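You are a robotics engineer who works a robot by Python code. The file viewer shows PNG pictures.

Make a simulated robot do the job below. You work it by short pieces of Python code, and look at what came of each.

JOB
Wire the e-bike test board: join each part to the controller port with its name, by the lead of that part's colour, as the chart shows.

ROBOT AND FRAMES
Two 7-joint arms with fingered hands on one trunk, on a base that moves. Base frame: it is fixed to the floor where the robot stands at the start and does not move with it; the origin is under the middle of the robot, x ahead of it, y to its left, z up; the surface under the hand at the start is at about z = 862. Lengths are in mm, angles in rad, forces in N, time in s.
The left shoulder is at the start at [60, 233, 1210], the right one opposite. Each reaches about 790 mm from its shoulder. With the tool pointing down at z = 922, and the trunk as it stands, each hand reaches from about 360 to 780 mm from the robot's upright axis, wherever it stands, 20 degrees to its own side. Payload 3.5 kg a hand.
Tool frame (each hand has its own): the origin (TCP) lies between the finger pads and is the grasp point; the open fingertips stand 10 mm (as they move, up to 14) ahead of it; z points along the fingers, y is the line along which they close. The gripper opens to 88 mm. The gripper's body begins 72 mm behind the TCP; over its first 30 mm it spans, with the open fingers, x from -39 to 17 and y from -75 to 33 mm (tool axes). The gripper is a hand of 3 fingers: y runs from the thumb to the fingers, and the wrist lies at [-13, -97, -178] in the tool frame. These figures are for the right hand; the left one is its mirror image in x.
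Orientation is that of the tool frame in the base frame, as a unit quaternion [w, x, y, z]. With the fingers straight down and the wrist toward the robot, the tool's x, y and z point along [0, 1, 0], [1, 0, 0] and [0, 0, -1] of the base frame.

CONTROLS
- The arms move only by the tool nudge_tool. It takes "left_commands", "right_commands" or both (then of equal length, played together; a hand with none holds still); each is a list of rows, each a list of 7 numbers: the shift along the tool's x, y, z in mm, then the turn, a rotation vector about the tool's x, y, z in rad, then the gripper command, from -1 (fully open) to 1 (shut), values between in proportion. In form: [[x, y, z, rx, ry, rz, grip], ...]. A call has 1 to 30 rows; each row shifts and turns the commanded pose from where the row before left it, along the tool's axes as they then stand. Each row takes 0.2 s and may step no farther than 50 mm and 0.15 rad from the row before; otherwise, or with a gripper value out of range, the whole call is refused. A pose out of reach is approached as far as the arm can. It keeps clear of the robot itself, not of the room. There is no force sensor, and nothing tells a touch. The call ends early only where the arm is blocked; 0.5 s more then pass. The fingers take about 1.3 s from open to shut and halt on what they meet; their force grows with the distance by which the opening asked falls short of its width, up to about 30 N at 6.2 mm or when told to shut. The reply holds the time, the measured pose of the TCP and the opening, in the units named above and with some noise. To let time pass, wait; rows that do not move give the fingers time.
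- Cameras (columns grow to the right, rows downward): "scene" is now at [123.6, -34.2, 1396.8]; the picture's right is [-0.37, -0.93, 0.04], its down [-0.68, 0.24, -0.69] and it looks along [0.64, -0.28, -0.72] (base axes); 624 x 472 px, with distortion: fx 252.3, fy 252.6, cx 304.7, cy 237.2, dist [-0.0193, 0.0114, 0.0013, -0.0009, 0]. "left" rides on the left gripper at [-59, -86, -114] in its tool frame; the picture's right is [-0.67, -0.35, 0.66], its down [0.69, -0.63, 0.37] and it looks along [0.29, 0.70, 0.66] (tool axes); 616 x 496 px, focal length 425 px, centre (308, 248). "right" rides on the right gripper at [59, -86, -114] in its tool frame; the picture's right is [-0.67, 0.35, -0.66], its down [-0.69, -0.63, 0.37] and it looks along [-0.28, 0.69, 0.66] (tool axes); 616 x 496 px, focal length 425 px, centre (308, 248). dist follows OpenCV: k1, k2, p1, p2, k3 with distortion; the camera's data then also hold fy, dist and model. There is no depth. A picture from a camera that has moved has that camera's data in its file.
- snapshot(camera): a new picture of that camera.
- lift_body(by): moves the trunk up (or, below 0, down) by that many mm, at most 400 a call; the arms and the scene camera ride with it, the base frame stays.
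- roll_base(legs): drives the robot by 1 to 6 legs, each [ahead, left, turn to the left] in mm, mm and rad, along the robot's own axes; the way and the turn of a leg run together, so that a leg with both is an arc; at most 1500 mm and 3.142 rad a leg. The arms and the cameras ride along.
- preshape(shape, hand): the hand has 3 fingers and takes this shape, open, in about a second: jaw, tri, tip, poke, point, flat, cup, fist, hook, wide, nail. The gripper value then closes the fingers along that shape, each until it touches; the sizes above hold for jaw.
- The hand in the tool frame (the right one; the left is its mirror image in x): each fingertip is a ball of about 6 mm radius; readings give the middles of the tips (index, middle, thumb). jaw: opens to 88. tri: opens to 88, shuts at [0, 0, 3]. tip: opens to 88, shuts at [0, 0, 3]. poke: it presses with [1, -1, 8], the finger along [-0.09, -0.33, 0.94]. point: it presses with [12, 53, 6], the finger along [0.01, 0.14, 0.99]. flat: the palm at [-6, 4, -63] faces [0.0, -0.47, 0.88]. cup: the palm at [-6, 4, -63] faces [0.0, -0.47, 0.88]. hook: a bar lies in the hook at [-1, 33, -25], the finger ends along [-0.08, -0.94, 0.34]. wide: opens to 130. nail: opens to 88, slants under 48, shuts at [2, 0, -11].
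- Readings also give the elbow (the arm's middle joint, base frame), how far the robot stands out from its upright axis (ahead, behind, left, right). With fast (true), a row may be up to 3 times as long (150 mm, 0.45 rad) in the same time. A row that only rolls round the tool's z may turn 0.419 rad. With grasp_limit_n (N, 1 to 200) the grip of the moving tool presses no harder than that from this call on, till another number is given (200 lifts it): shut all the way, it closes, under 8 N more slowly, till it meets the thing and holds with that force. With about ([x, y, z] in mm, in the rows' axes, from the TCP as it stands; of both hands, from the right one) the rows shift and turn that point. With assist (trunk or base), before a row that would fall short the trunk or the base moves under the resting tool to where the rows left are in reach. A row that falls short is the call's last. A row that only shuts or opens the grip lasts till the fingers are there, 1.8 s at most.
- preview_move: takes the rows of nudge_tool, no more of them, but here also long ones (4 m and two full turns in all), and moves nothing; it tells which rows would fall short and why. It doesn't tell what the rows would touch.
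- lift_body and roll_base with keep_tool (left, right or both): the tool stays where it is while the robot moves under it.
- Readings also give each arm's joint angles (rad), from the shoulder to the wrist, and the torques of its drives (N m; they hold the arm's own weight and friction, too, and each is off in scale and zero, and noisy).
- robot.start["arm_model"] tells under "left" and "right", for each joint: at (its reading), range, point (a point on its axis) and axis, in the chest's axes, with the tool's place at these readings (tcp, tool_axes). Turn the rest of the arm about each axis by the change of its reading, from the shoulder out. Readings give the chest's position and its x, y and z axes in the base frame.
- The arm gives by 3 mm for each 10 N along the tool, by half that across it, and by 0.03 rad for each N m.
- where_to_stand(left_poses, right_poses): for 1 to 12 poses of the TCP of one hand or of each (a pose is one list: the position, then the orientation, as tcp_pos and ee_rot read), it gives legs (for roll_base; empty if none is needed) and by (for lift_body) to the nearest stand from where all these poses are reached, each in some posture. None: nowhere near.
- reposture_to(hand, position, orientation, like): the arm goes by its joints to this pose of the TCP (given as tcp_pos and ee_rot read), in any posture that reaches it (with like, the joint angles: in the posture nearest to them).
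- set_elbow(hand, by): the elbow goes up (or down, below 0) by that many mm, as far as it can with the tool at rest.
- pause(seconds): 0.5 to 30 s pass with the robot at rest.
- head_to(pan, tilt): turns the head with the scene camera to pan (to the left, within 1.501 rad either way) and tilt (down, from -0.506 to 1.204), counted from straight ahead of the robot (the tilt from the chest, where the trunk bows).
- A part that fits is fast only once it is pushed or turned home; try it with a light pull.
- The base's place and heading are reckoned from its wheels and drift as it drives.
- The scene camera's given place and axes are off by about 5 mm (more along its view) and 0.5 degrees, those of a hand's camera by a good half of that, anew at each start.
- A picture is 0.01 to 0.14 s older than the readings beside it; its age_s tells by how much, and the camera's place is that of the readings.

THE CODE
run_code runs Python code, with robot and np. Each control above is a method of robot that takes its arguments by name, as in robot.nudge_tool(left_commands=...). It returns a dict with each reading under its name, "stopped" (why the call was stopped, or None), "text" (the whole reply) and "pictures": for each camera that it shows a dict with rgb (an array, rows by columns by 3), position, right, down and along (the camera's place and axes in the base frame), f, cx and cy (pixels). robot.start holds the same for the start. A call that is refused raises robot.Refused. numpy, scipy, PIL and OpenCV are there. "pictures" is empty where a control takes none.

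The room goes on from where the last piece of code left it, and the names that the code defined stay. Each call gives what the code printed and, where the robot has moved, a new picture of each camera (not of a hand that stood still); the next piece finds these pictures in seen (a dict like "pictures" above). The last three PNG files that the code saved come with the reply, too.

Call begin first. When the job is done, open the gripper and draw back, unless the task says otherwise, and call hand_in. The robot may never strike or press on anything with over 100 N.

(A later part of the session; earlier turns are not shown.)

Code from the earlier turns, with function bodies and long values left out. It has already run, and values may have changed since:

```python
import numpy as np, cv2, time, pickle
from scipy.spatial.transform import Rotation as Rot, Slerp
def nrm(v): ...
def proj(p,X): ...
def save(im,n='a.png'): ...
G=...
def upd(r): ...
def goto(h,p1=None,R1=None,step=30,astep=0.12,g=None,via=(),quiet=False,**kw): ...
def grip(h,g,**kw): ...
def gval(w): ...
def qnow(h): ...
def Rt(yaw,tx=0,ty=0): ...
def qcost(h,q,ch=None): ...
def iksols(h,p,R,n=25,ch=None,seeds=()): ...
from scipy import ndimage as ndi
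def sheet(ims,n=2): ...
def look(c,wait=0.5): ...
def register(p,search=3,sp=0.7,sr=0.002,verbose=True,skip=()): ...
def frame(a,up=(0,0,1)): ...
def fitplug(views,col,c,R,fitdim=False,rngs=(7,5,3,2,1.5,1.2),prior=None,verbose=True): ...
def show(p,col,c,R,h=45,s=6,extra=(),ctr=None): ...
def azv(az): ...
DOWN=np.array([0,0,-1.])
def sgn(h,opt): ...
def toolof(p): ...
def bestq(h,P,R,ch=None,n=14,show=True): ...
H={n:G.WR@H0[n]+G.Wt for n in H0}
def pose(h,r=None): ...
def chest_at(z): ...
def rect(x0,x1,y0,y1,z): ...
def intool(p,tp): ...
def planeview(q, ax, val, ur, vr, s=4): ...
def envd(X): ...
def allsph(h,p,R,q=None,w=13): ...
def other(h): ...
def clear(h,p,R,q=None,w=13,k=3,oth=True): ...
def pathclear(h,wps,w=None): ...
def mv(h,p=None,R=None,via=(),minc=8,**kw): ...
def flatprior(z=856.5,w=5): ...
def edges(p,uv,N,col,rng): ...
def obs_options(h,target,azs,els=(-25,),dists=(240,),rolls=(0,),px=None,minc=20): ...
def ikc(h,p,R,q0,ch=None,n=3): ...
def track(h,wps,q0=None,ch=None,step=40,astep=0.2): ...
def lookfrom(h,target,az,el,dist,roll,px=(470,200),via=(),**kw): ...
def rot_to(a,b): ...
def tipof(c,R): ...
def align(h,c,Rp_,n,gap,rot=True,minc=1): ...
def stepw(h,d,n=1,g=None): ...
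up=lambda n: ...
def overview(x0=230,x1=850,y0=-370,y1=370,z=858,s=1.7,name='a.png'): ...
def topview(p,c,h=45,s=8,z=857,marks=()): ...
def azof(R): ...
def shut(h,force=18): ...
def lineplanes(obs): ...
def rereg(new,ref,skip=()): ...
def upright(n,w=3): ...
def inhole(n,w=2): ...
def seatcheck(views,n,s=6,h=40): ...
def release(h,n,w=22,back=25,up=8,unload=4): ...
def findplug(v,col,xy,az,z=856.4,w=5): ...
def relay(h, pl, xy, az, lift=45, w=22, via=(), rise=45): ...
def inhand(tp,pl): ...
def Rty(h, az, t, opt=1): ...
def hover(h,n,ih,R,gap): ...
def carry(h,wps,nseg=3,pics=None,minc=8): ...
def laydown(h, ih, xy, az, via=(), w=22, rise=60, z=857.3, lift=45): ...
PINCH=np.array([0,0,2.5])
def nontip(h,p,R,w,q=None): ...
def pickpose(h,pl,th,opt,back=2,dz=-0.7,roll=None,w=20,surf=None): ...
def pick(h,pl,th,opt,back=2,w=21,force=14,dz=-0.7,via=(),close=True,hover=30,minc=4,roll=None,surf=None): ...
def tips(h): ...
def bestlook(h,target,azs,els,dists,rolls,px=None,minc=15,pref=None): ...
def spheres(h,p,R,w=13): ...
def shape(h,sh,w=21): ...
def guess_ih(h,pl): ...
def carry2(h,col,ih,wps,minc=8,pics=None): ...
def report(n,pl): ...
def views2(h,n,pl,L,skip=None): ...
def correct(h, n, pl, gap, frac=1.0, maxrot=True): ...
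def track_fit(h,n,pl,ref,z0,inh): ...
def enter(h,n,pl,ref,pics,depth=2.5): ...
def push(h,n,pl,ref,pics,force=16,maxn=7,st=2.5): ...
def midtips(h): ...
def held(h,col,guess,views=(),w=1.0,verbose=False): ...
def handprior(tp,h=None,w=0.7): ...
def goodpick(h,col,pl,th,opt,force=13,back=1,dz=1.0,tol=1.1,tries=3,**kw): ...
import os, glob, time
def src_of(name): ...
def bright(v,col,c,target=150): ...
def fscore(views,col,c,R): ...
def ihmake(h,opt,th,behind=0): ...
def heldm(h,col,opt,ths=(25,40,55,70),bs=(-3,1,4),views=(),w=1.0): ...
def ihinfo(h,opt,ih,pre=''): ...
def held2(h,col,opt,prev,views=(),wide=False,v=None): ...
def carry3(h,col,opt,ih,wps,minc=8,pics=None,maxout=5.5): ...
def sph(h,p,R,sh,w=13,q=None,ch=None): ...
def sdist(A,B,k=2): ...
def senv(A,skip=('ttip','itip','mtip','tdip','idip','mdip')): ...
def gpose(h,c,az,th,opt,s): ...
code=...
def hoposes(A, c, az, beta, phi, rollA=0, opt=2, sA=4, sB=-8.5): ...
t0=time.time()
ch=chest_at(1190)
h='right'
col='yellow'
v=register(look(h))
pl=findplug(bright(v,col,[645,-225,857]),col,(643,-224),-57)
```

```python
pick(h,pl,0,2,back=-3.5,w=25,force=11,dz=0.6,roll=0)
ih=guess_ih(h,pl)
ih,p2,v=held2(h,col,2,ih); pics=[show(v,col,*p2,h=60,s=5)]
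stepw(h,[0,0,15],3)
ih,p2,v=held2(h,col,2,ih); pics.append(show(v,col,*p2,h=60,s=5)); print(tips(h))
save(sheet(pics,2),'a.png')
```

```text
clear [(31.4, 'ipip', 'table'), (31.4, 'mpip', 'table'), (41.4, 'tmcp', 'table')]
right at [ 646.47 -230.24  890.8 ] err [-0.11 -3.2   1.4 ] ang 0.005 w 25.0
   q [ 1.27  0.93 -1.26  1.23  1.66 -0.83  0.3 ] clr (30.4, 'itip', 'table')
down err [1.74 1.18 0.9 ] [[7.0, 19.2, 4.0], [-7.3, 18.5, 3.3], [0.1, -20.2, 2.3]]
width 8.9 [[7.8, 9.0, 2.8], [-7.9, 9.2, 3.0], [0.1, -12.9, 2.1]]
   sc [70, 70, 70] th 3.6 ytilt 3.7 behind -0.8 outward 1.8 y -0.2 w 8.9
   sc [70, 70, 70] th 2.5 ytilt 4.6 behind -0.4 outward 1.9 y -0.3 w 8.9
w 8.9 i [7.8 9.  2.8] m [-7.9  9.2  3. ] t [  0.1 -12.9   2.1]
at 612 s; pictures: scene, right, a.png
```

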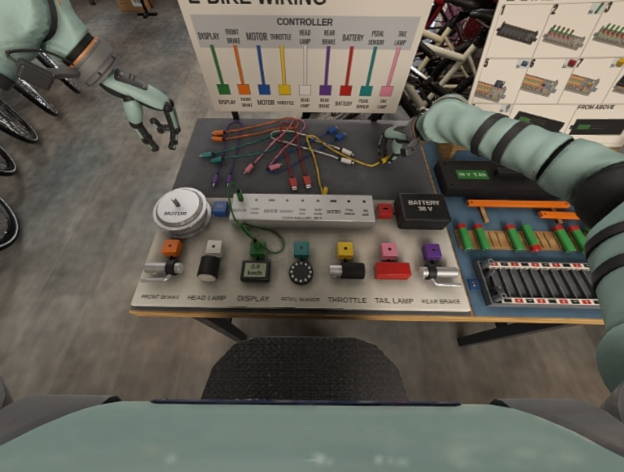

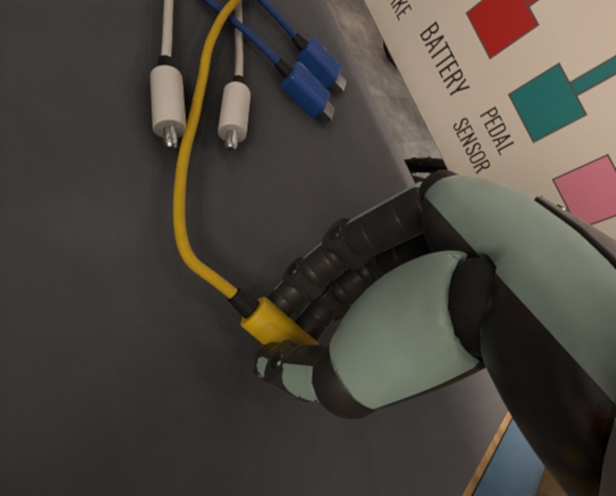

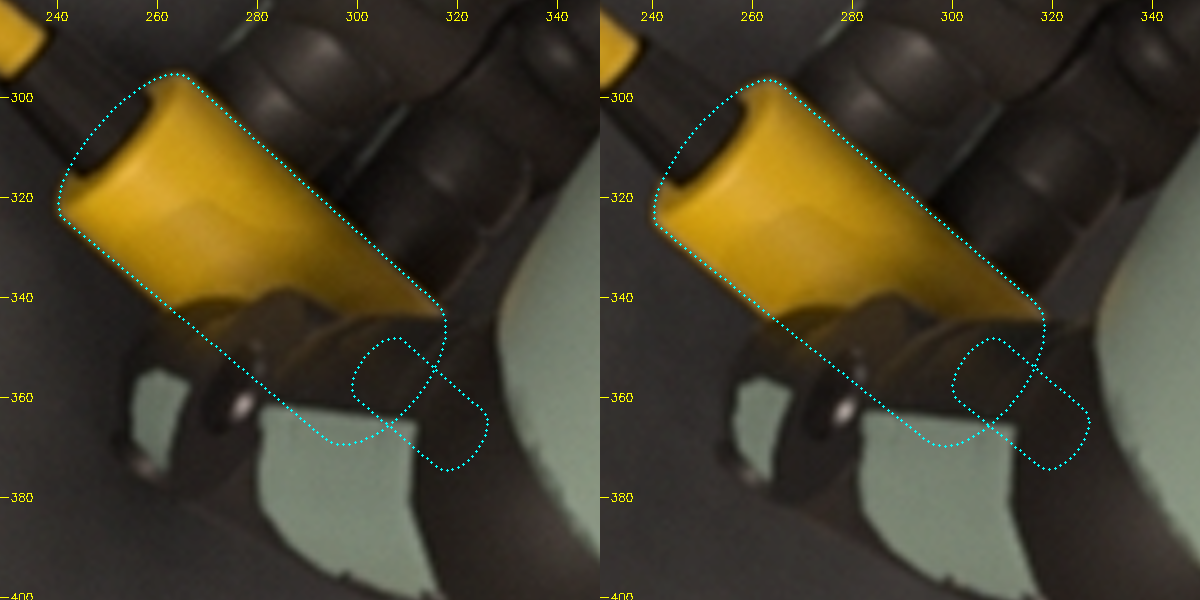

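```python
stepw(h,[0,0,-14.5],3); grip(h,gval(22))
a=azv(azof(p2[1]))
stepw(h,a*3+[0,0,-1.3],2)
v=register(look(h),verbose=False); tp=toolof(v); q=findplug(bright(v,col,p2[0]),col,p2[0][:2],azof(p2[1]))
print('in tool',tp[1].T@(q[0]-tp[0]),tp[1].T@q[1][:,2],'z',tp[0][2],tips(h)); pics=[show(v,col,*q,h=60,s=5)]
shut(h,11)
ih=guess_ih(h,q); ih,p2,v=held2(h,col,2,ih); print(ih[0])
stepw(h,[0,0,15],3)
ih,p2,v=held2(h,col,2,ih); pics.append(show(v,col,*p2,h=60,s=5)); print(ih[0],tips(h))
save(sheet(pics,2),'a.png')
```

```text
yellow c [ 643.29 -227.17  856.46] axis [0.51, -0.86, -0.001] az -59.3 n [(96, 150)] mad 0.25 
in tool [ 3.76 -2.38  4.3 ] [-1.    0.03  0.01] z 860.7697807767811 w 21.4 i [ 8.1 16.9  2.6] m [-7.5 16.7  3.1] t [  0.2 -18.4   2.1]
width 8.3 [[7.3, 9.2, 4.3], [-7.5, 10.0, 3.0], [-0.8, -10.7, 2.2]]
   sc [77, 77, 76] th 3.8 ytilt 5.2 behind -3.3 outward 1.7 y -0.3 w 8.6
[ 3.49 -1.08  4.05]
   sc [78, 78, 77] th 4.5 ytilt 5.7 behind -3.4 outward 1.7 y -0.3 w 8.5
[ 3.56 -1.09  4.  ] w 8.5 i [7.4 9.1 2.8] m [-7.5 10.   3. ] t [ -0.8 -10.7   2.2]
at 619 s; pictures: scene, right, a.png
```

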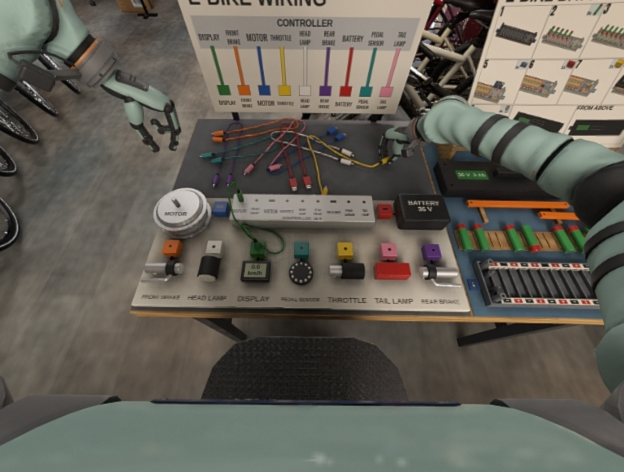

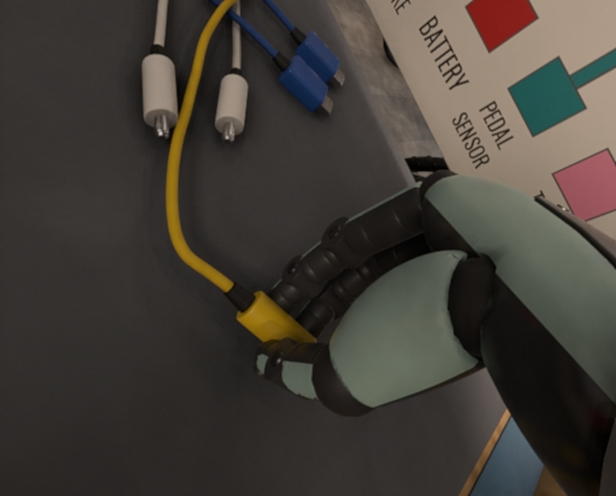

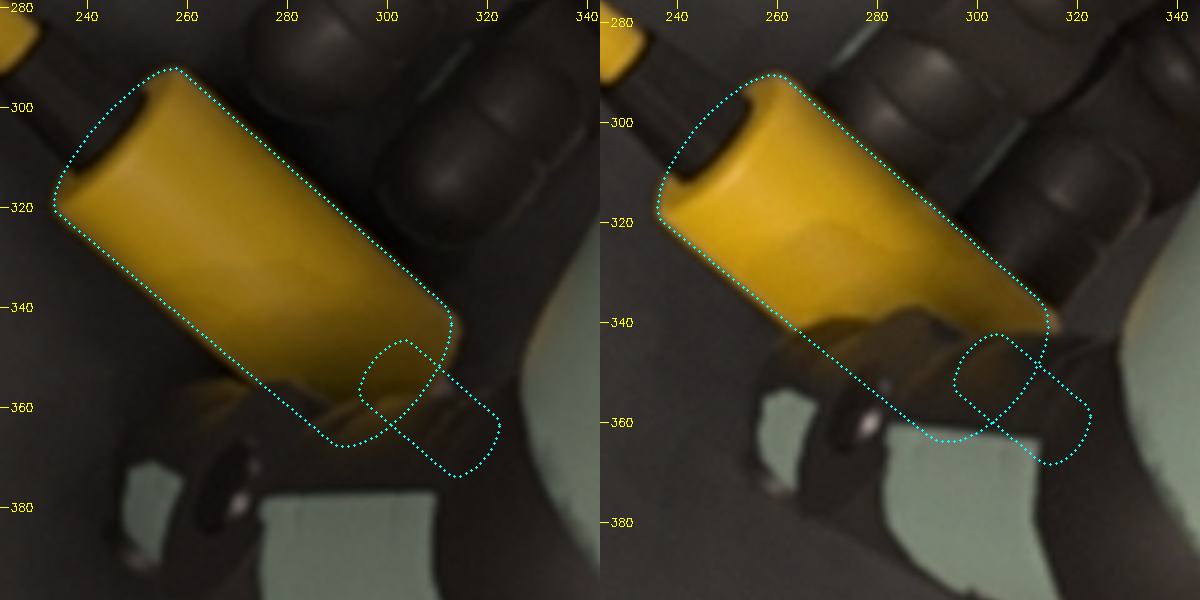

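```python
pics=[]
wps=[]
for c,az,b in(([630,-205,905],-62,10),([595,-150,955],-66,35),([540,-60,1000],-70,62)):
    (pA,RA),_=hoposes('right',c,az,b,-110); wps.append((pA,RA))
try:
    ih,p2,v=carry3(h,col,2,ih,wps,pics=pics,maxout=3.5)
finally:
    save(sheet(pics,5),'b.png')
print(qnow(h))
```

```text
[ 632. -211.  908.]   sc [78, 77, 77] th 3.6 ytilt 5.1 behind -3.3 outward 1.7 y -0.3 w 8.5
[ 598. -153.  955.]   sc [74, 74, 74] th 4.0 ytilt 5.5 behind -3.4 outward 1.6 y -0.3 w 8.5
[ 540.  -64. 1000.]   sc [75, 75, 75] th 3.5 ytilt 5.5 behind -3.5 outward 1.7 y -0.3 w 8.7
[ 1.06  0.95 -0.98  1.59  2.28 -0.61  0.5 ]
at 626 s; pictures: scene, right, b.png
```

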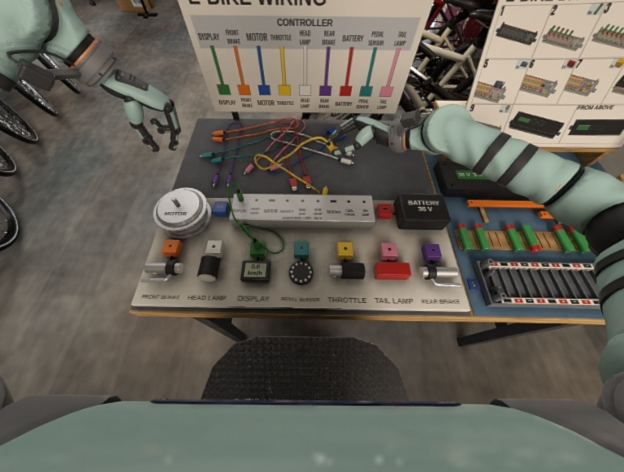

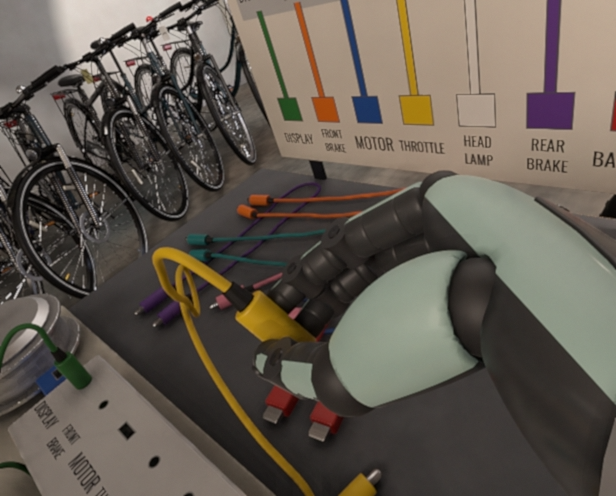

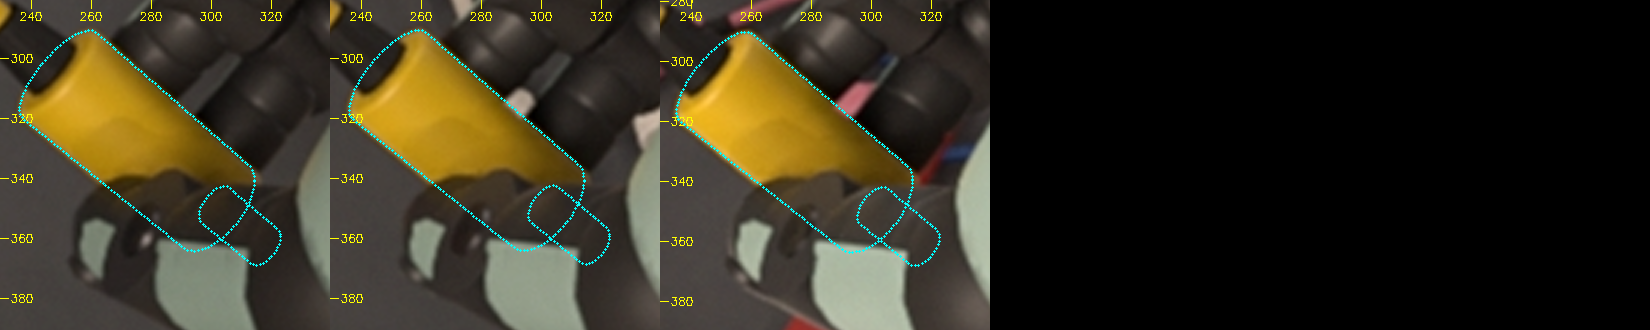

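```python
code='''
def Bpose(A,pl,phi=-110,sB=-8.5):
    c,Rp_=pl; a=Rp_[:,2]; RA=pose(A)[1]; yA=nrm(RA[:,1]-a*(a@RA[:,1])); zA=np.cross(a,yA); zA=zA*np.sign(zA@RA[:,2])
    yB=np.cos(np.radians(phi))*yA+np.sin(np.radians(phi))*zA; RB=np.c_[np.cross(yB,a),yB,a]
    return c+a*sB-RB@np.array([0,0.6,2.6]),RB
'''
open('lib47.py','w').write(code); exec(code)
A,B='right','left'
shape(B,'tri',36)
pB,RB=Bpose(A,p2); print(pB,RB)
pre=pB+RB@[-55,0,-12]
tr=track(B,[(pre+[0,40,40],RB),(pre,RB),(pB,RB)]); print(None if tr is None else (tr[-1],qcost(B,tr[-1])))
bestq(B,pB,RB); print(qnow(B))
print(pathclear(B,[(pre+[0,40,40],RB),(pre,RB)]))
```

```text
[ 536.37  -55.67 1011.18] [[ 0.97 -0.02  0.23]
 [ 0.07 -0.93 -0.36]
 [ 0.23  0.37 -0.9 ]]
(array([ 1.07,  0.43, -0.57,  1.5 ,  1.76, -1.26, -0.43]), 0.0)
   0.00 [ 1.78  0.76 -1.75  1.51 -0.34  0.39  1.55] {'m': 0.82, 'z': 1138.79, 'body': 228.88, 'sv': 0.3}
   0.08 [ 1.04  0.38 -0.51  1.49  1.74 -1.32 -0.42] {'m': 0.78, 'z': 1025.02, 'body': 204.8, 'sv': 0.35}
   0.90 [ 2.06  0.64 -2.2   1.51 -2.16 -0.51 -2.2 ] {'m': 0.36, 'z': 1138.73, 'body': 189.92, 'sv': 0.23}
[ 1.13  1.18 -0.62  1.63  2.49 -1.92  0.17]
(26.1, 'mtip', 'right_tdip')
at 629 s; pictures: scene, left
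```

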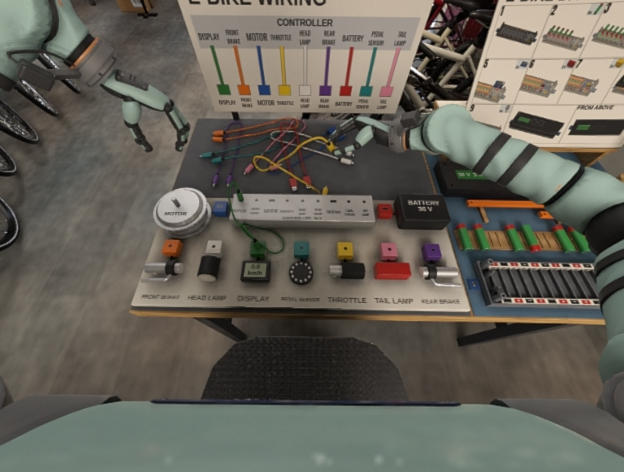

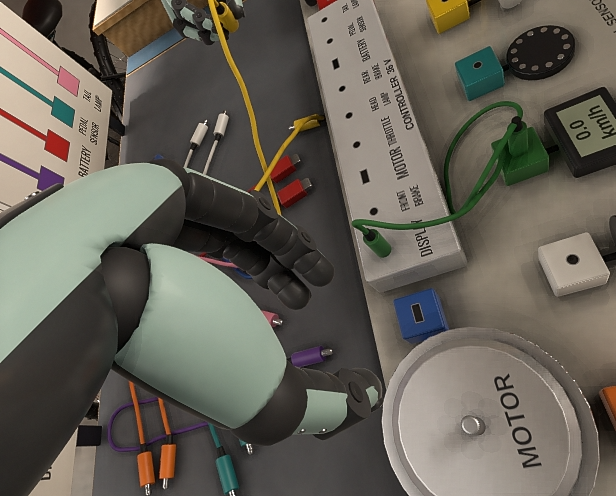

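```python
mv(B,pre,RB,via=[(pre+[-10,60,50],RB)],minc=10)
vB=register(look(B)); vA=register(look(A,0))
G.h=A
pl=fitplug([bright(vA,col,p2[0]),bright(vB,col,p2[0])],col,*p2,prior=handprior(toolof(vA),A,0.1))
tp=toolof(vA); ihinfo(A,2,(tp[1].T@(pl[0]-tp[0]),tp[1].T@pl[1]))
save(sheet([show(vA,col,*pl,h=60,s=5),show(vB,col,*pl,h=60,s=5)],2),'a.png')
```

```text
left at [ 480.95  -52.23 1008.5 ] err [ 0.85  2.69 -1.1 ] ang 0.002 w 36.0
   q [ 0.93  0.45 -0.53  1.78  1.65 -1.32 -0.24] clr (26.1, 'mtip', 'right_tdip')
left reg 7 rms 0.12 d [-0.62  0.09  2.38] [-3.39  0.66 -0.49]
right reg 0 rms -1.00 d [0. 0. 0.] [0. 0. 0.]
yellow c [ 537.48  -62.37 1001.87] axis [0.2, -0.397, -0.896] az -63.3 n [(86, 153), (0, 120)] mad 0.08 
 th 2.1 ytilt 3.0 behind -4.2 outward -1.4 y -2.2 w 8.4
at 633 s; pictures: scene, left, a.png
```

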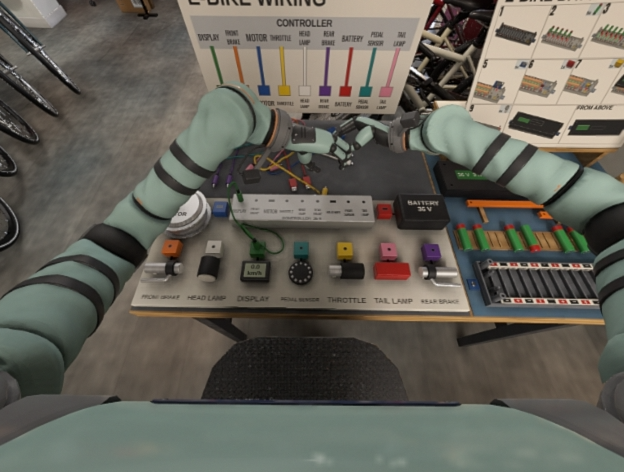

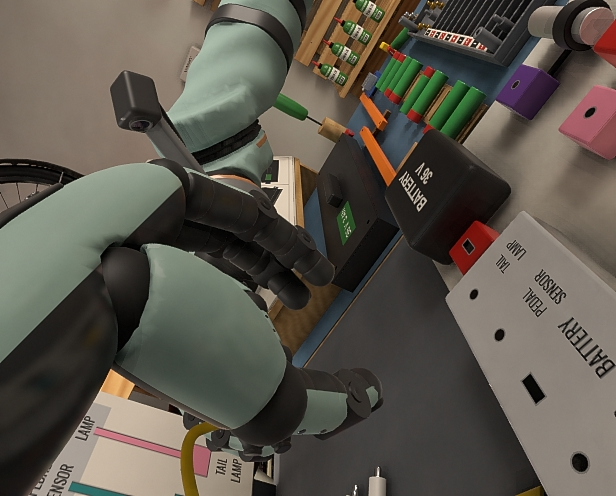

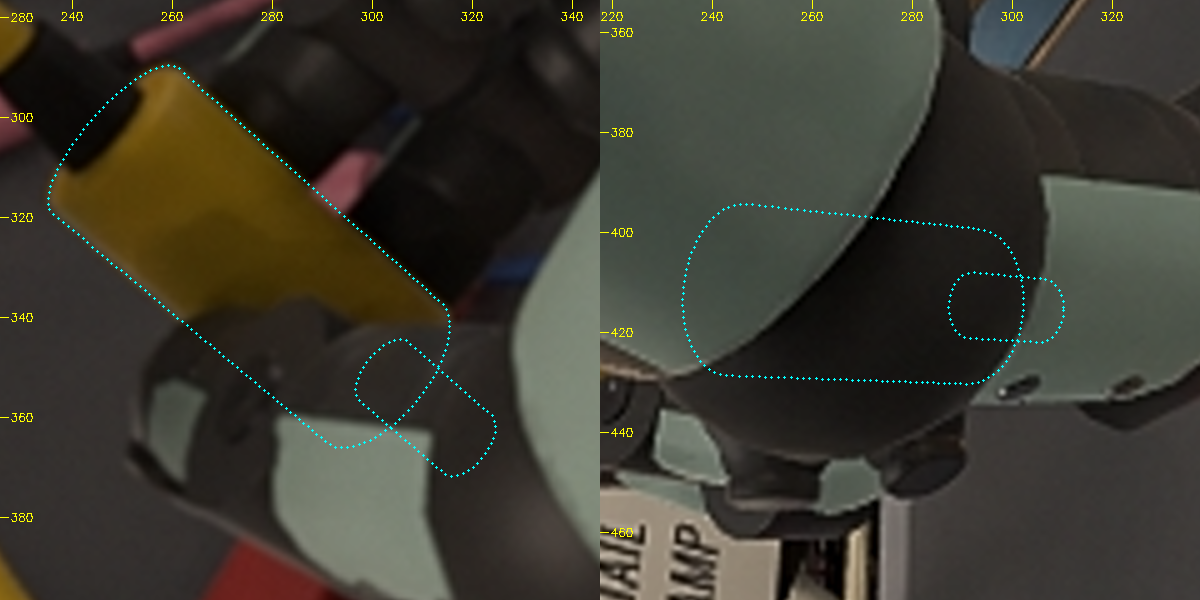

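```python
tp=toolof(vA); c_t=np.array([3.9,-2.2,2.6]); a_t=tp[1].T@pl[1][:,2]
pl=(tp[0]+tp[1]@c_t,pl[1])
pB,RB=Bpose(A,pl)
pics=[]
for off in([-25,0,-14],[0,0,-14]):
    mv(B,pB+RB@off,RB,step=8,minc=1)
    vB=register(look(B)); vA=register(look(A,0)); pics+=[show(vA,col,*pl,h=100,s=3),show(vB,col,*pl,h=100,s=3)]
save(sheet(pics,2),'a.png')
```

```text
left at [ 506.54  -52.81 1019.7 ] err [-2.05 -0.61  1.75] ang 0.007 w 36.0
   q [ 0.99  0.43 -0.5   1.64  1.77 -1.33 -0.33] clr (12.0, 'mtip', 'right_tdip')
left reg 5 rms 0.13 d [-1.42 -0.13  0.12] [ 0.3  -0.66  0.45]
right reg 4 rms 0.07 d [ 0.64 -0.18  0.12] [1.26 1.04 0.03]
left at [ 533.73  -50.16 1022.7 ] err [ 0.65  0.69 -0.11] ang 0.007 w 36.0
   q [ 1.04  0.41 -0.48  1.51  1.82 -1.34 -0.43] clr (11.6, 'itip', 'right_tdip')
left reg 4 rms 0.10 d [-0.61  0.6   0.86] [-2.69 -0.94  0.45]
right reg 4 rms 0.09 d [ 0.52 -0.14  0.08] [1.26 1.32 0.21]
at 637 s; pictures: scene, left, a.png
```

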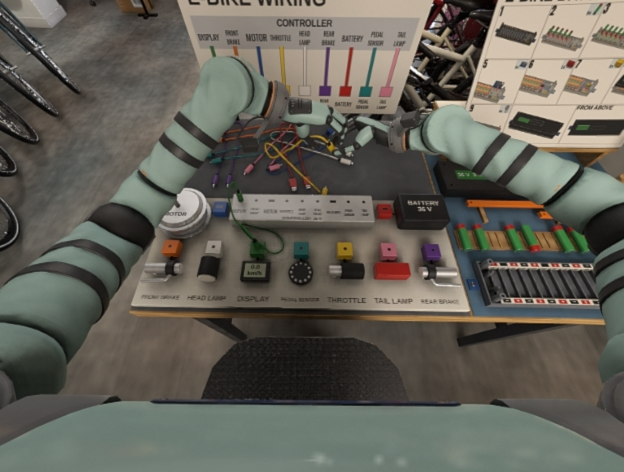

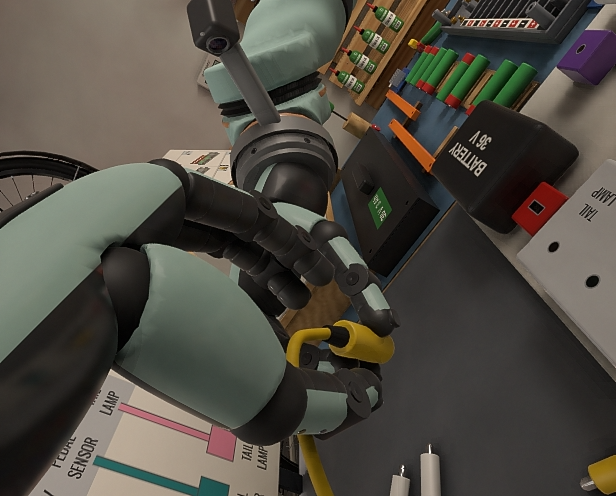

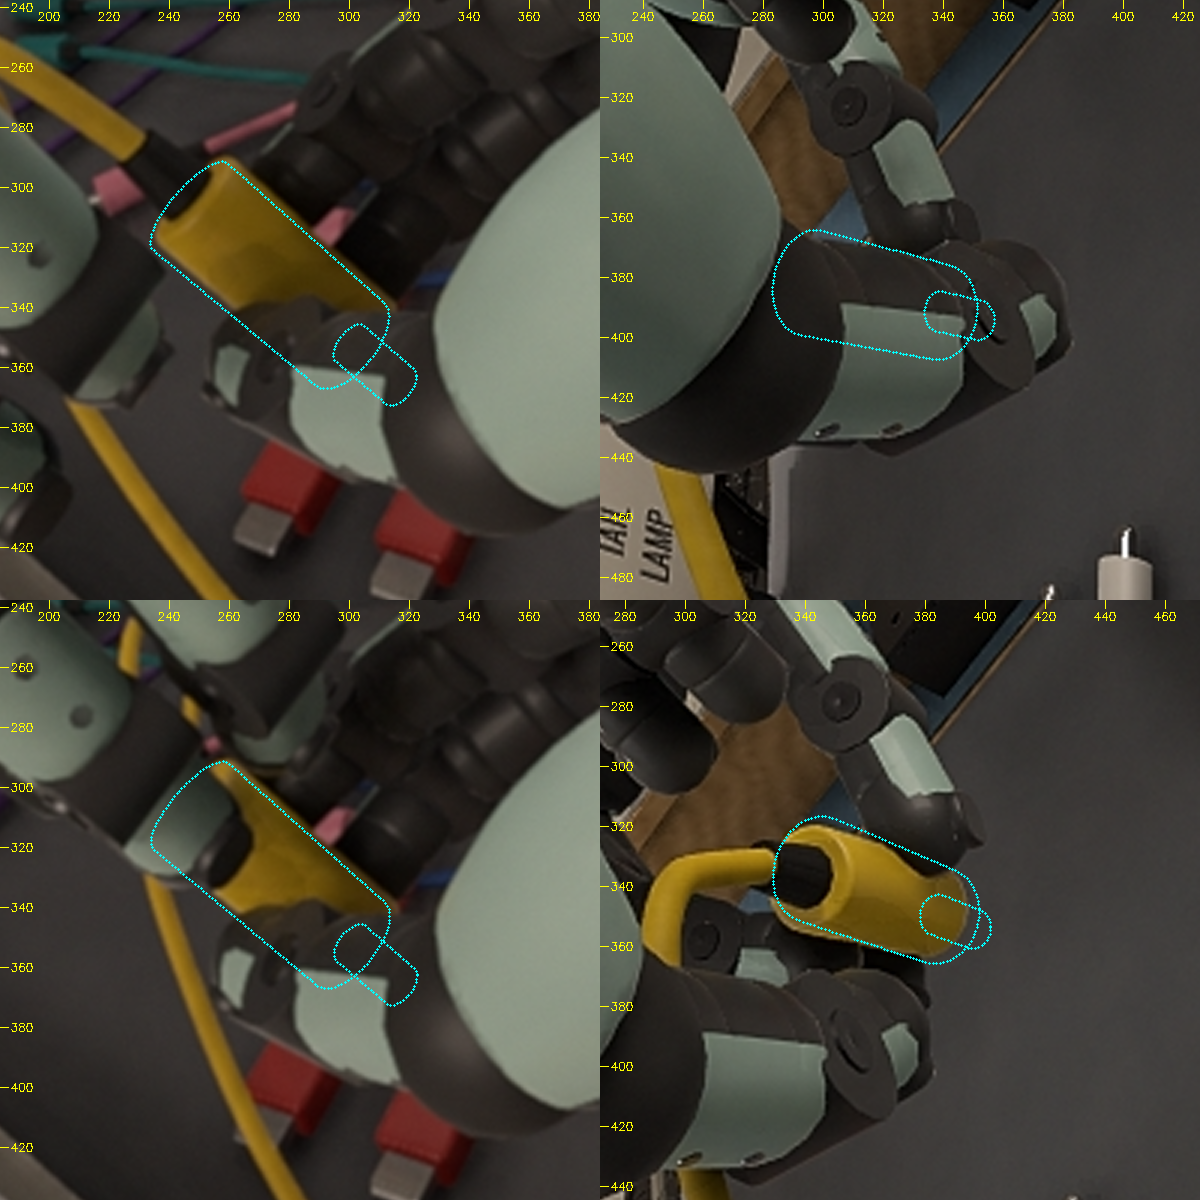

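```python
vA2=rereg(v,vA) if False else dict(vA,rgb=v['rgb'])
pl=fitplug([bright(vA2,col,pl[0]),bright(vB,col,pl[0])],col,*pl)
tp=toolof(vA); print('in A',tp[1].T@(pl[0]-tp[0]),tp[1].T@pl[1][:,2]); tb=toolof(vB); print('in B',tb[1].T@(pl[0]-tb[0]),tb[1].T@pl[1][:,2],tips(B))
save(sheet([show(vA2,col,*pl,h=60,s=5),show(vB,col,*pl,h=60,s=5)],2),'a.png')
```

```text
yellow c [ 538.55  -61.11 1001.52] axis [0.192, -0.483, -0.854] az -68.3 n [(79, 152), (89, 119)] mad 0.16 
in A [ 5.07 -2.22  2.72] [-1.    0.02 -0.05]
in B [-0.24  0.9  24.54] [-0.01  0.09  1.  ] w 36.0 i [-6.6 22.6  3. ] m [ 6.8 23.8  2.4] t [ -0.6 -25.1   2.3]
at 637 s; pictures: a.png
```

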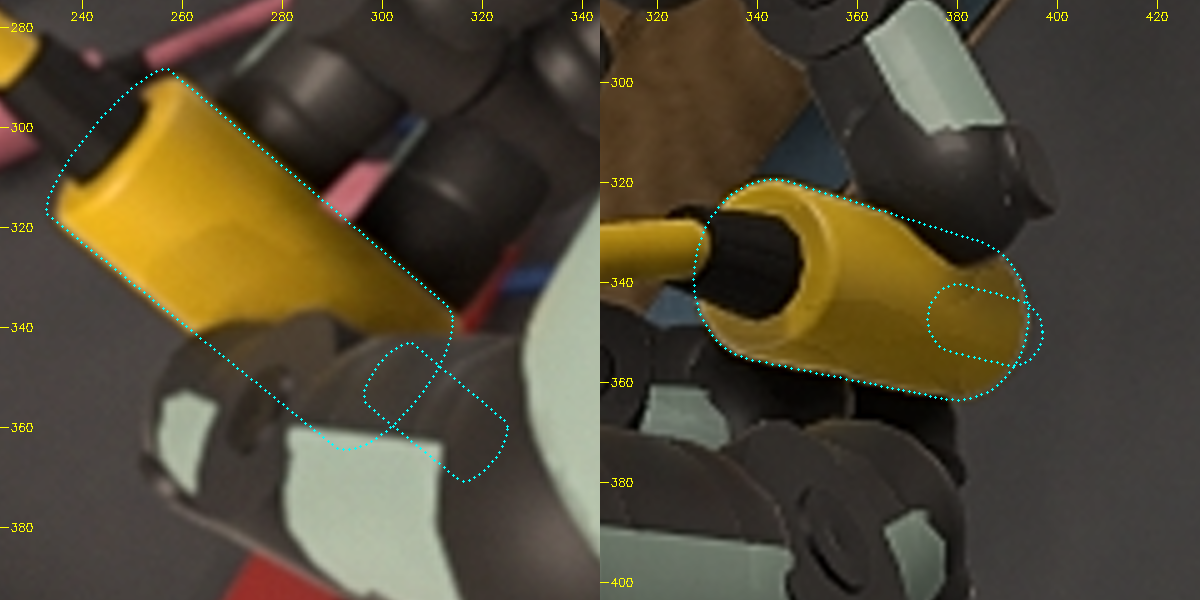

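```python
RBm=pose(B)[1]
stepw(B,RBm@np.array([-0.2,0.2,13.3]),4)
grip(B,gval(22)); vB=register(look(B)); pics=[show(vB,col,*pl,h=70,s=4)]
shut(B,16)
vB=register(look(B)); pics.append(show(vB,col,*pl,h=70,s=4)); print('A',tips(A))
grip(A,gval(28)); upd(robot.pause(seconds=0.5)); print('B',tips(B))
vB=register(look(B,0)); pics.append(show(vB,col,*pl,h=70,s=4))
save(sheet(pics,3),'a.png')
```

```text
left reg 4 rms 0.07 d [-0.53  0.38  0.98] [-1.83 -0.56  0.95]
width 4.0 [[-7.2, 7.0, 3.1], [7.9, 9.2, 3.8], [-0.8, -7.8, 2.2]]
left reg 4 rms 0.09 d [-0.61  0.39  0.88] [-1.6  -0.44  0.84]
A w 7.2 i [6.6 8.4 2.8] m [-6.4  9.2  3.3] t [ -0.5 -10.8   3.4]
B w 4.2 i [-7.2  7.   3.1] m [8.9 8.8 4.3] t [-0.8 -7.8  2.2]
left reg 4 rms 0.09 d [-0.63  0.41  0.92] [-1.58 -0.5   0.97]
at 645 s; pictures: scene, right, left, a.png
```

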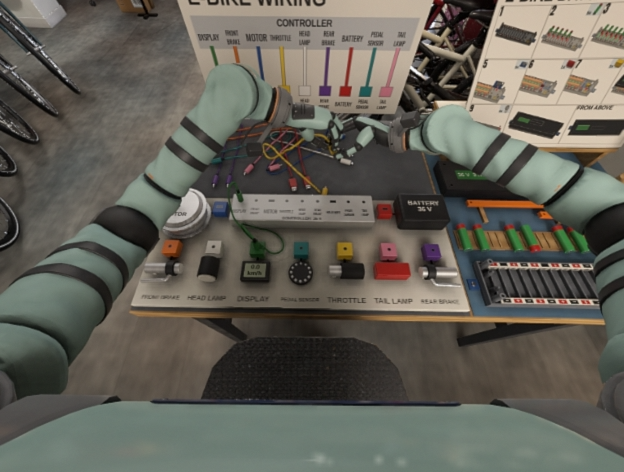

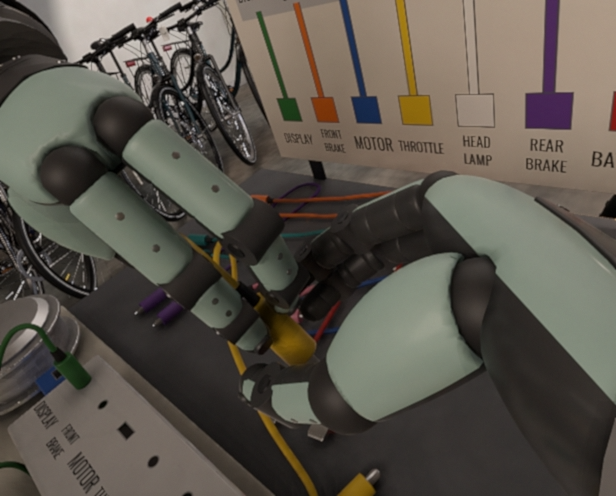

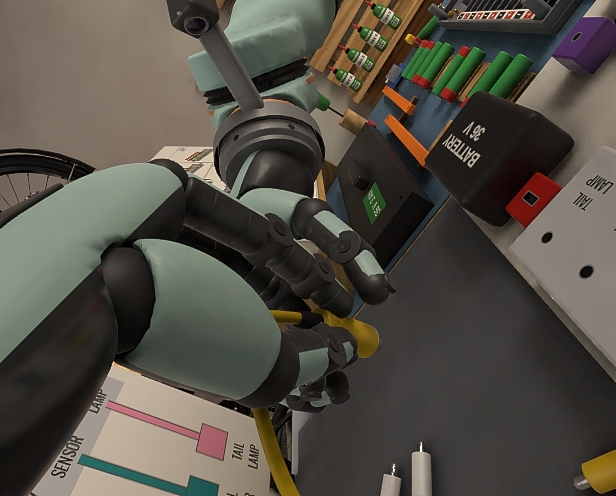

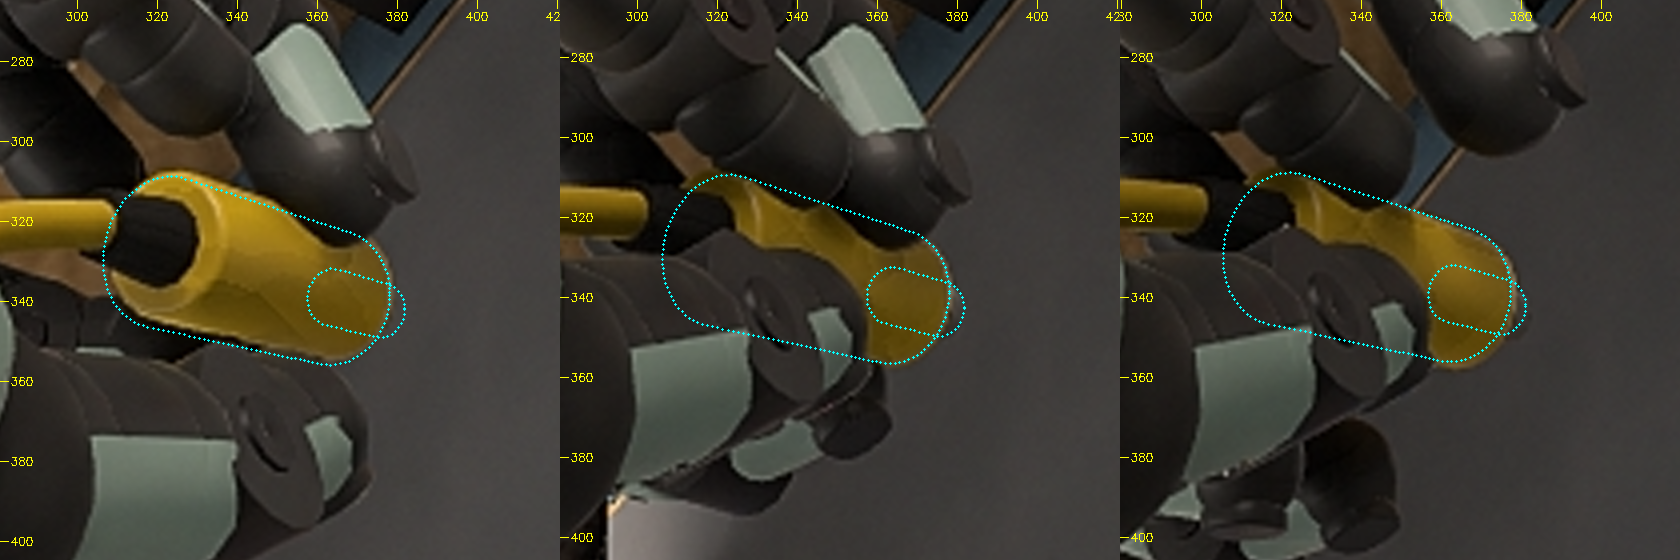

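```python
pA,RA=pose(A); a=pl[1][:,2]
goto(A,pA+a*6-RA[:,2]*10,RA,step=5,quiet=True); goto(A,pA+a*12-RA[:,2]*45,RA,step=10)
vA=register(look(A)); vB=register(look(B,0))
pl=fitplug([bright(vA,col,pl[0]),bright(vB,col,pl[0])],col,*pl)
tb=toolof(vB); ihB=(tb[1].T@(pl[0]-tb[0]),tb[1].T@pl[1]); print('in B',ihB[0],ihB[1][:,2],tips(B))
save(sheet([show(vA,col,*pl,h=60,s=5),show(vB,col,*pl,h=60,s=5)],2),'a.png')
```

```text
right at [ 556.63 -110.29 1009.  ] err [-1.12 -1.32 -0.37] ang 0.000 w 25.9
right reg 4 rms 0.03 d [ 0.01  0.2  -0.1 ] [-0.3   0.99  0.39]
left reg 4 rms 0.09 d [-0.63  0.44  0.98] [-1.4  -0.52  0.9 ]
yellow c [538.29 -61.35 998.54] axis [0.302, -0.601, -0.739] az -63.3 n [(45, 130), (53, 112)] mad 0.24 
in B [-1.51  0.3  14.61] [0.12 0.24 0.96] w 4.2 i [-7.2  7.   3.1] m [8.9 8.8 4.3] t [-0.8 -7.8  2.2]
at 648 s; pictures: scene, right, a.png
```

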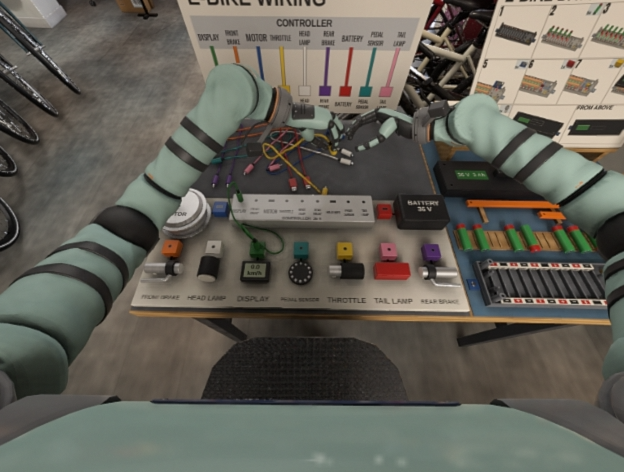

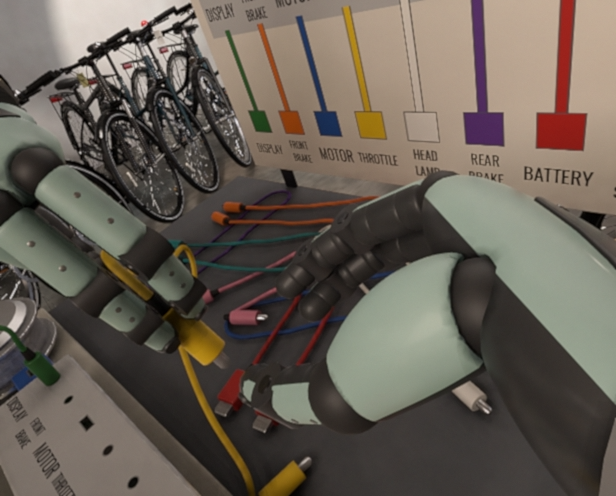

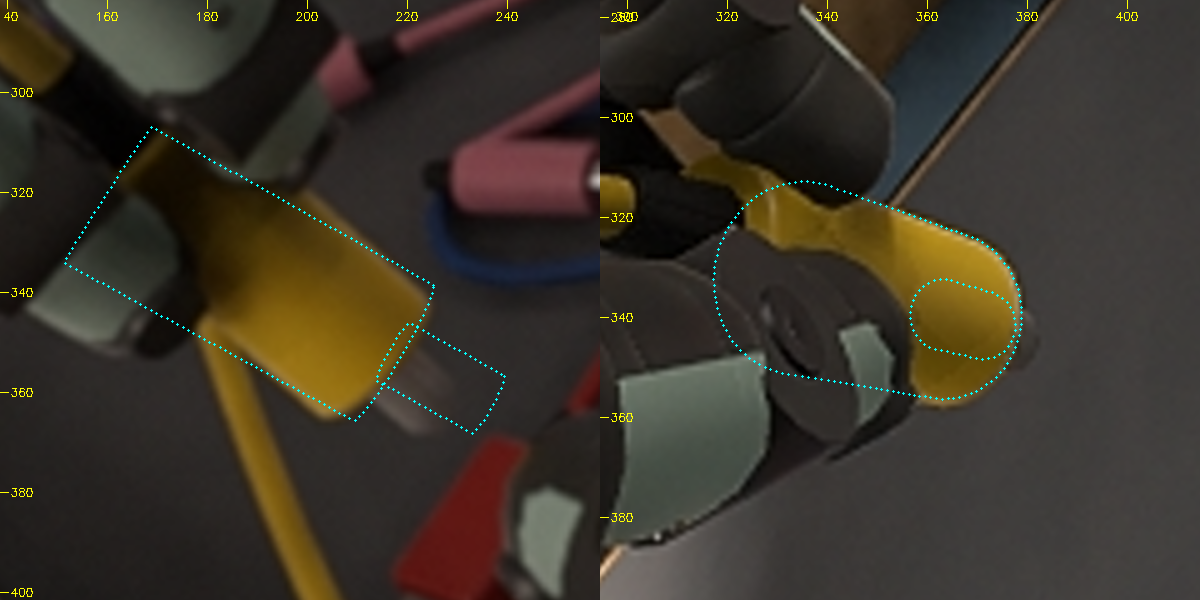

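```python
code='''
def fingerpts(h,tp=None,last=None):
    last=last or G.last; t,R=tp or pose(h,last); ft=np.array(last[h+'_fingertips'],float); w=last[h+'_grip_width']; m=1 if h=='right' else -1
    X=[];r=[]; e=(w-13)/2
    ch=[[(ft[2],6.3),((0,-21-.7*e,-16),8),((2*m,-30-.3*e,-42),12)],[(ft[0],6.3),((8*m,18+.8*e,-11),7),((9*m,26+.5*e,-30),8)]]
    if last[h+'_shape']=='tri': ch.append([(ft[1],6.3),((-7.5*m,18+.8*e,-11),7),((-8*m,26+.5*e,-30),8)])
    for c in ch:
        for (a,ra),(b,rb) in zip(c,c[1:]):
            for s in np.linspace(0,1,7): X.append(np.array(a)*(1-s)+np.array(b)*s); r.append(ra*(1-s)+rb*s)
    return t+np.array(X)@R.T,np.array(r)
def masked(v,c,F,marg=1.0):
    M=np.zeros(v['rgb'].shape[:2],np.uint8); dc=(c-v['position'])@v['along']
    for X,r in F:
        d=(X-v['position'])@v['along']; uv=proj(v,X)
        for u,di,ri in zip(uv,d,r):
            if 20<di<dc+5: cv2.circle(M,(int(round(u[0])),int(round(u[1]))),int(round((ri+marg)*v['f']/di)),1,-1)
    q=dict(v); q['mask']=M>0; return q
def chuckprior(tp,w=1.0,ih0=None,wa=0):
    t,R=tp
    def f(c,Rp_):
        cl=R.T@(c-t); a=R.T@Rp_[:,2]; x=cl+a*(3-cl[2])/a[2]; r=np.r_[(x[:2]-[0,0.2])*w,a[:2]*3]
        if ih0 is not None: r=np.r_[r,(a-ih0[1][:,2])[:2]*wa*20,(cl-ih0[0])*wa*0.5]
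        return r
    return f
def prep(v,col,c,F): return masked(bright(v,col,c),c,F)
def chuckfit(B,col,ih,vB,others=(),w=1.0,wa=0,verbose=True,rngs=(5,3.5,2.5,1.5,1.2)):
    tb=toolof(vB); c0=tb[0]+tb[1]@ih[0]; R0=tb[1]@ih[1]; F=[fingerpts(B,tb),fingerpts(other(B))]
    V=[prep(x,col,c0,F) for x in[vB]+list(others)]
    pl=fitplug(V,col,c0,R0,prior=chuckprior(tb,w,ih,wa),verbose=verbose,rngs=rngs); ih=(tb[1].T@(pl[0]-tb[0]),tb[1].T@pl[1])
    if verbose: print('   in B',ih[0],ih[1][:,2].round(3).tolist(),'w',G.last[B+'_grip_width'])
    return ih,pl,V
def showm(v,col,c,R,h=60,s=5,**kw):
    q=dict(v)
    if 'mask' in v:
        e=v['mask']^ndi.binary_erosion(v['mask']); im=v['rgb'].copy(); im[e]=(im[e]*0.5+np.array([100,0,100])).astype(np.uint8); q['rgb']=im
    return show(q,col,c,R,h,s,**kw)
'''
open('lib48.py','w').write(code); exec(code)
ih0=(np.array([0,0.8,11.3]),frame([0,0.08,1],(0,1,0)))
ihB,pl,V=chuckfit(B,col,ih0,vB,[vA])
save(sheet([showm(x,col,*pl) for x in V],2),'a.png')
```

```text
yellow c [ 539.35  -62.17 1000.65] axis [0.16, -0.436, -0.885] az -69.9 n [(50, 130), (57, 131)] mad 0.23 
   in B [-0.1   1.87 13.26] [-0.04, 0.039, 0.998] w 4.2
at 648 s; pictures: a.png
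```

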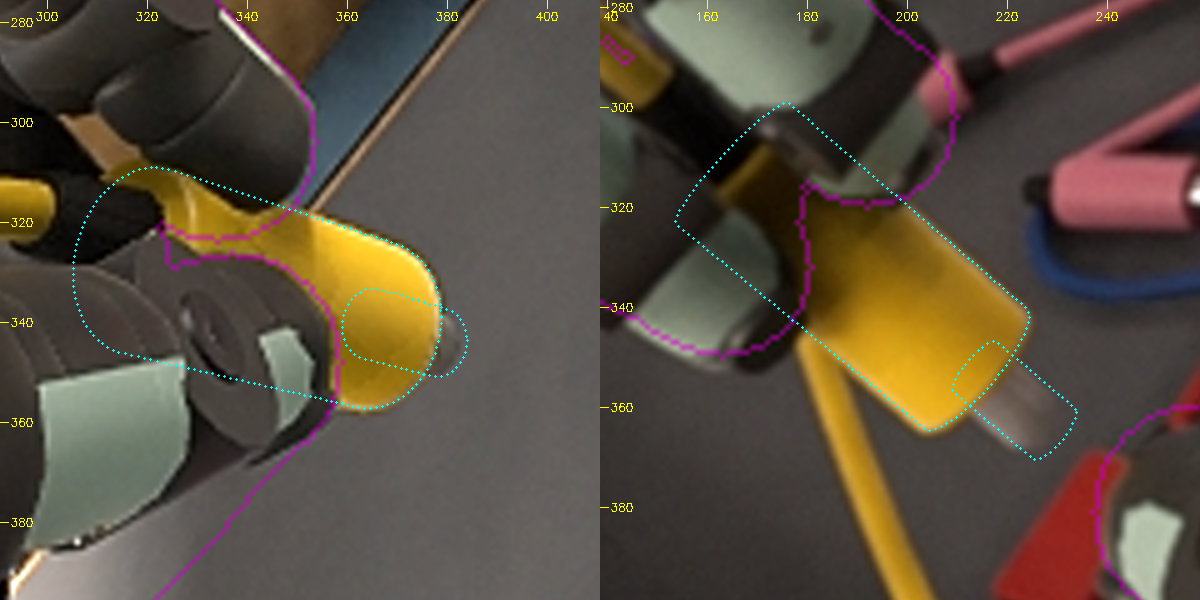

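```python
code='''
def vertR(ih,yaw):
    R=Rt(yaw); return rot_to(R@ih[1][:,2],DOWN)@R
'''
open('lib49.py','w').write(code); exec(code)
n='c_yellow'
pA,RA=pose(A); mv(A,pA+[0,-50,25],RA,minc=4)
Rv=vertR(ihB,-45); ph=hover(B,n,ihB,Rv,14)
mv(B,ph+[10,0,30],Rv,step=15,astep=0.08); mv(B,ph,Rv,step=10)
o=obs_options(A,H[n]+[0,0,8],(40,55,70,85,100),(-22,-30),(200,240),(-45,-30,-15,0),(146,200),minc=15)
o.sort(key=lambda t:t[0])
for c in o[:14]: print('%.2f'%c[0],c[1:5],c[7])
vB=register(look(B)); ih2,pl,V=chuckfit(B,col,ihB,vB,wa=0.5); save(showm(V[0],col,*pl,extra=[H[n]]),'a.png')
```

```text
right at [ 558.21 -161.62 1033.1 ] err [ 1.59 -1.43 -0.9 ] ang 0.002 w 25.9
   q [ 1.    1.09 -0.82  1.48  2.56 -0.9   0.38] clr (51.3, 'itip', 'left_mdip')
left at [488.29  36.48 975.8 ] err [-0.44 -0.26 -0.13] ang 0.013 w 4.5
   q [ 1.06  0.65 -0.73  1.91  1.45 -1.71  0.92] clr (70.2, 'itip', 'ctrl')
left at [478.04  36.24 948.  ] err [-0.69 -0.5   2.07] ang 0.004 w 4.5
   q [ 0.99  0.65 -0.76  1.94  1.39 -1.67  0.89] clr (40.2, 'itip', 'ctrl')
0.00 (70, -30, 240, -45) (47.0, 'ttip', 'ctrl')
0.00 (100, -30, 240, -45) (51.1, 'ipip', 'left_mpip')
0.03 (100, -30, 240, -30) (60.9, 'ipip', 'left_mpip')
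0.07 (55, -30, 200, -45) (23.6, 'ipip', 'left_ipip')
0.08 (70, -30, 240, -30) (31.3, 'ttip', 'ctrl')
0.09 (70, -30, 200, -45) (25.3, 'ipip', 'left_ipip')
0.11 (100, -30, 200, -45) (26.1, 'ipip', 'left_mpip')
0.14 (85, -30, 240, -30) (45.0, 'ttip', 'ctrl')
0.16 (85, -30, 240, -15) (29.1, 'ttip', 'ctrl')
0.24 (85, -30, 240, -45) (49.5, 'ipip', 'left_imcp')
0.24 (100, -30, 240, -15) (52.8, 'ttip', 'ctrl')
0.27 (70, -30, 200, -30) (18.3, 'ttip', 'ctrl')
0.29 (85, -30, 200, -30) (35.8, 'ttip', 'ctrl')
0.29 (100, -30, 200, -30) (40.4, 'ipip', 'left_mpip')
left reg 7 rms 0.09 d [-0.59 -1.2   0.53] [-0.12 -1.77 -1.39]
yellow c [478.36  35.6  935.51] axis [0.042, 0.033, -0.999] az 38.2 n [(48, 129)] mad 0.17 
   in B [-0.7   1.32 12.37] [0.015, 0.044, 0.999] w 4.5
at 654 s; pictures: scene, right, left, a.png
```

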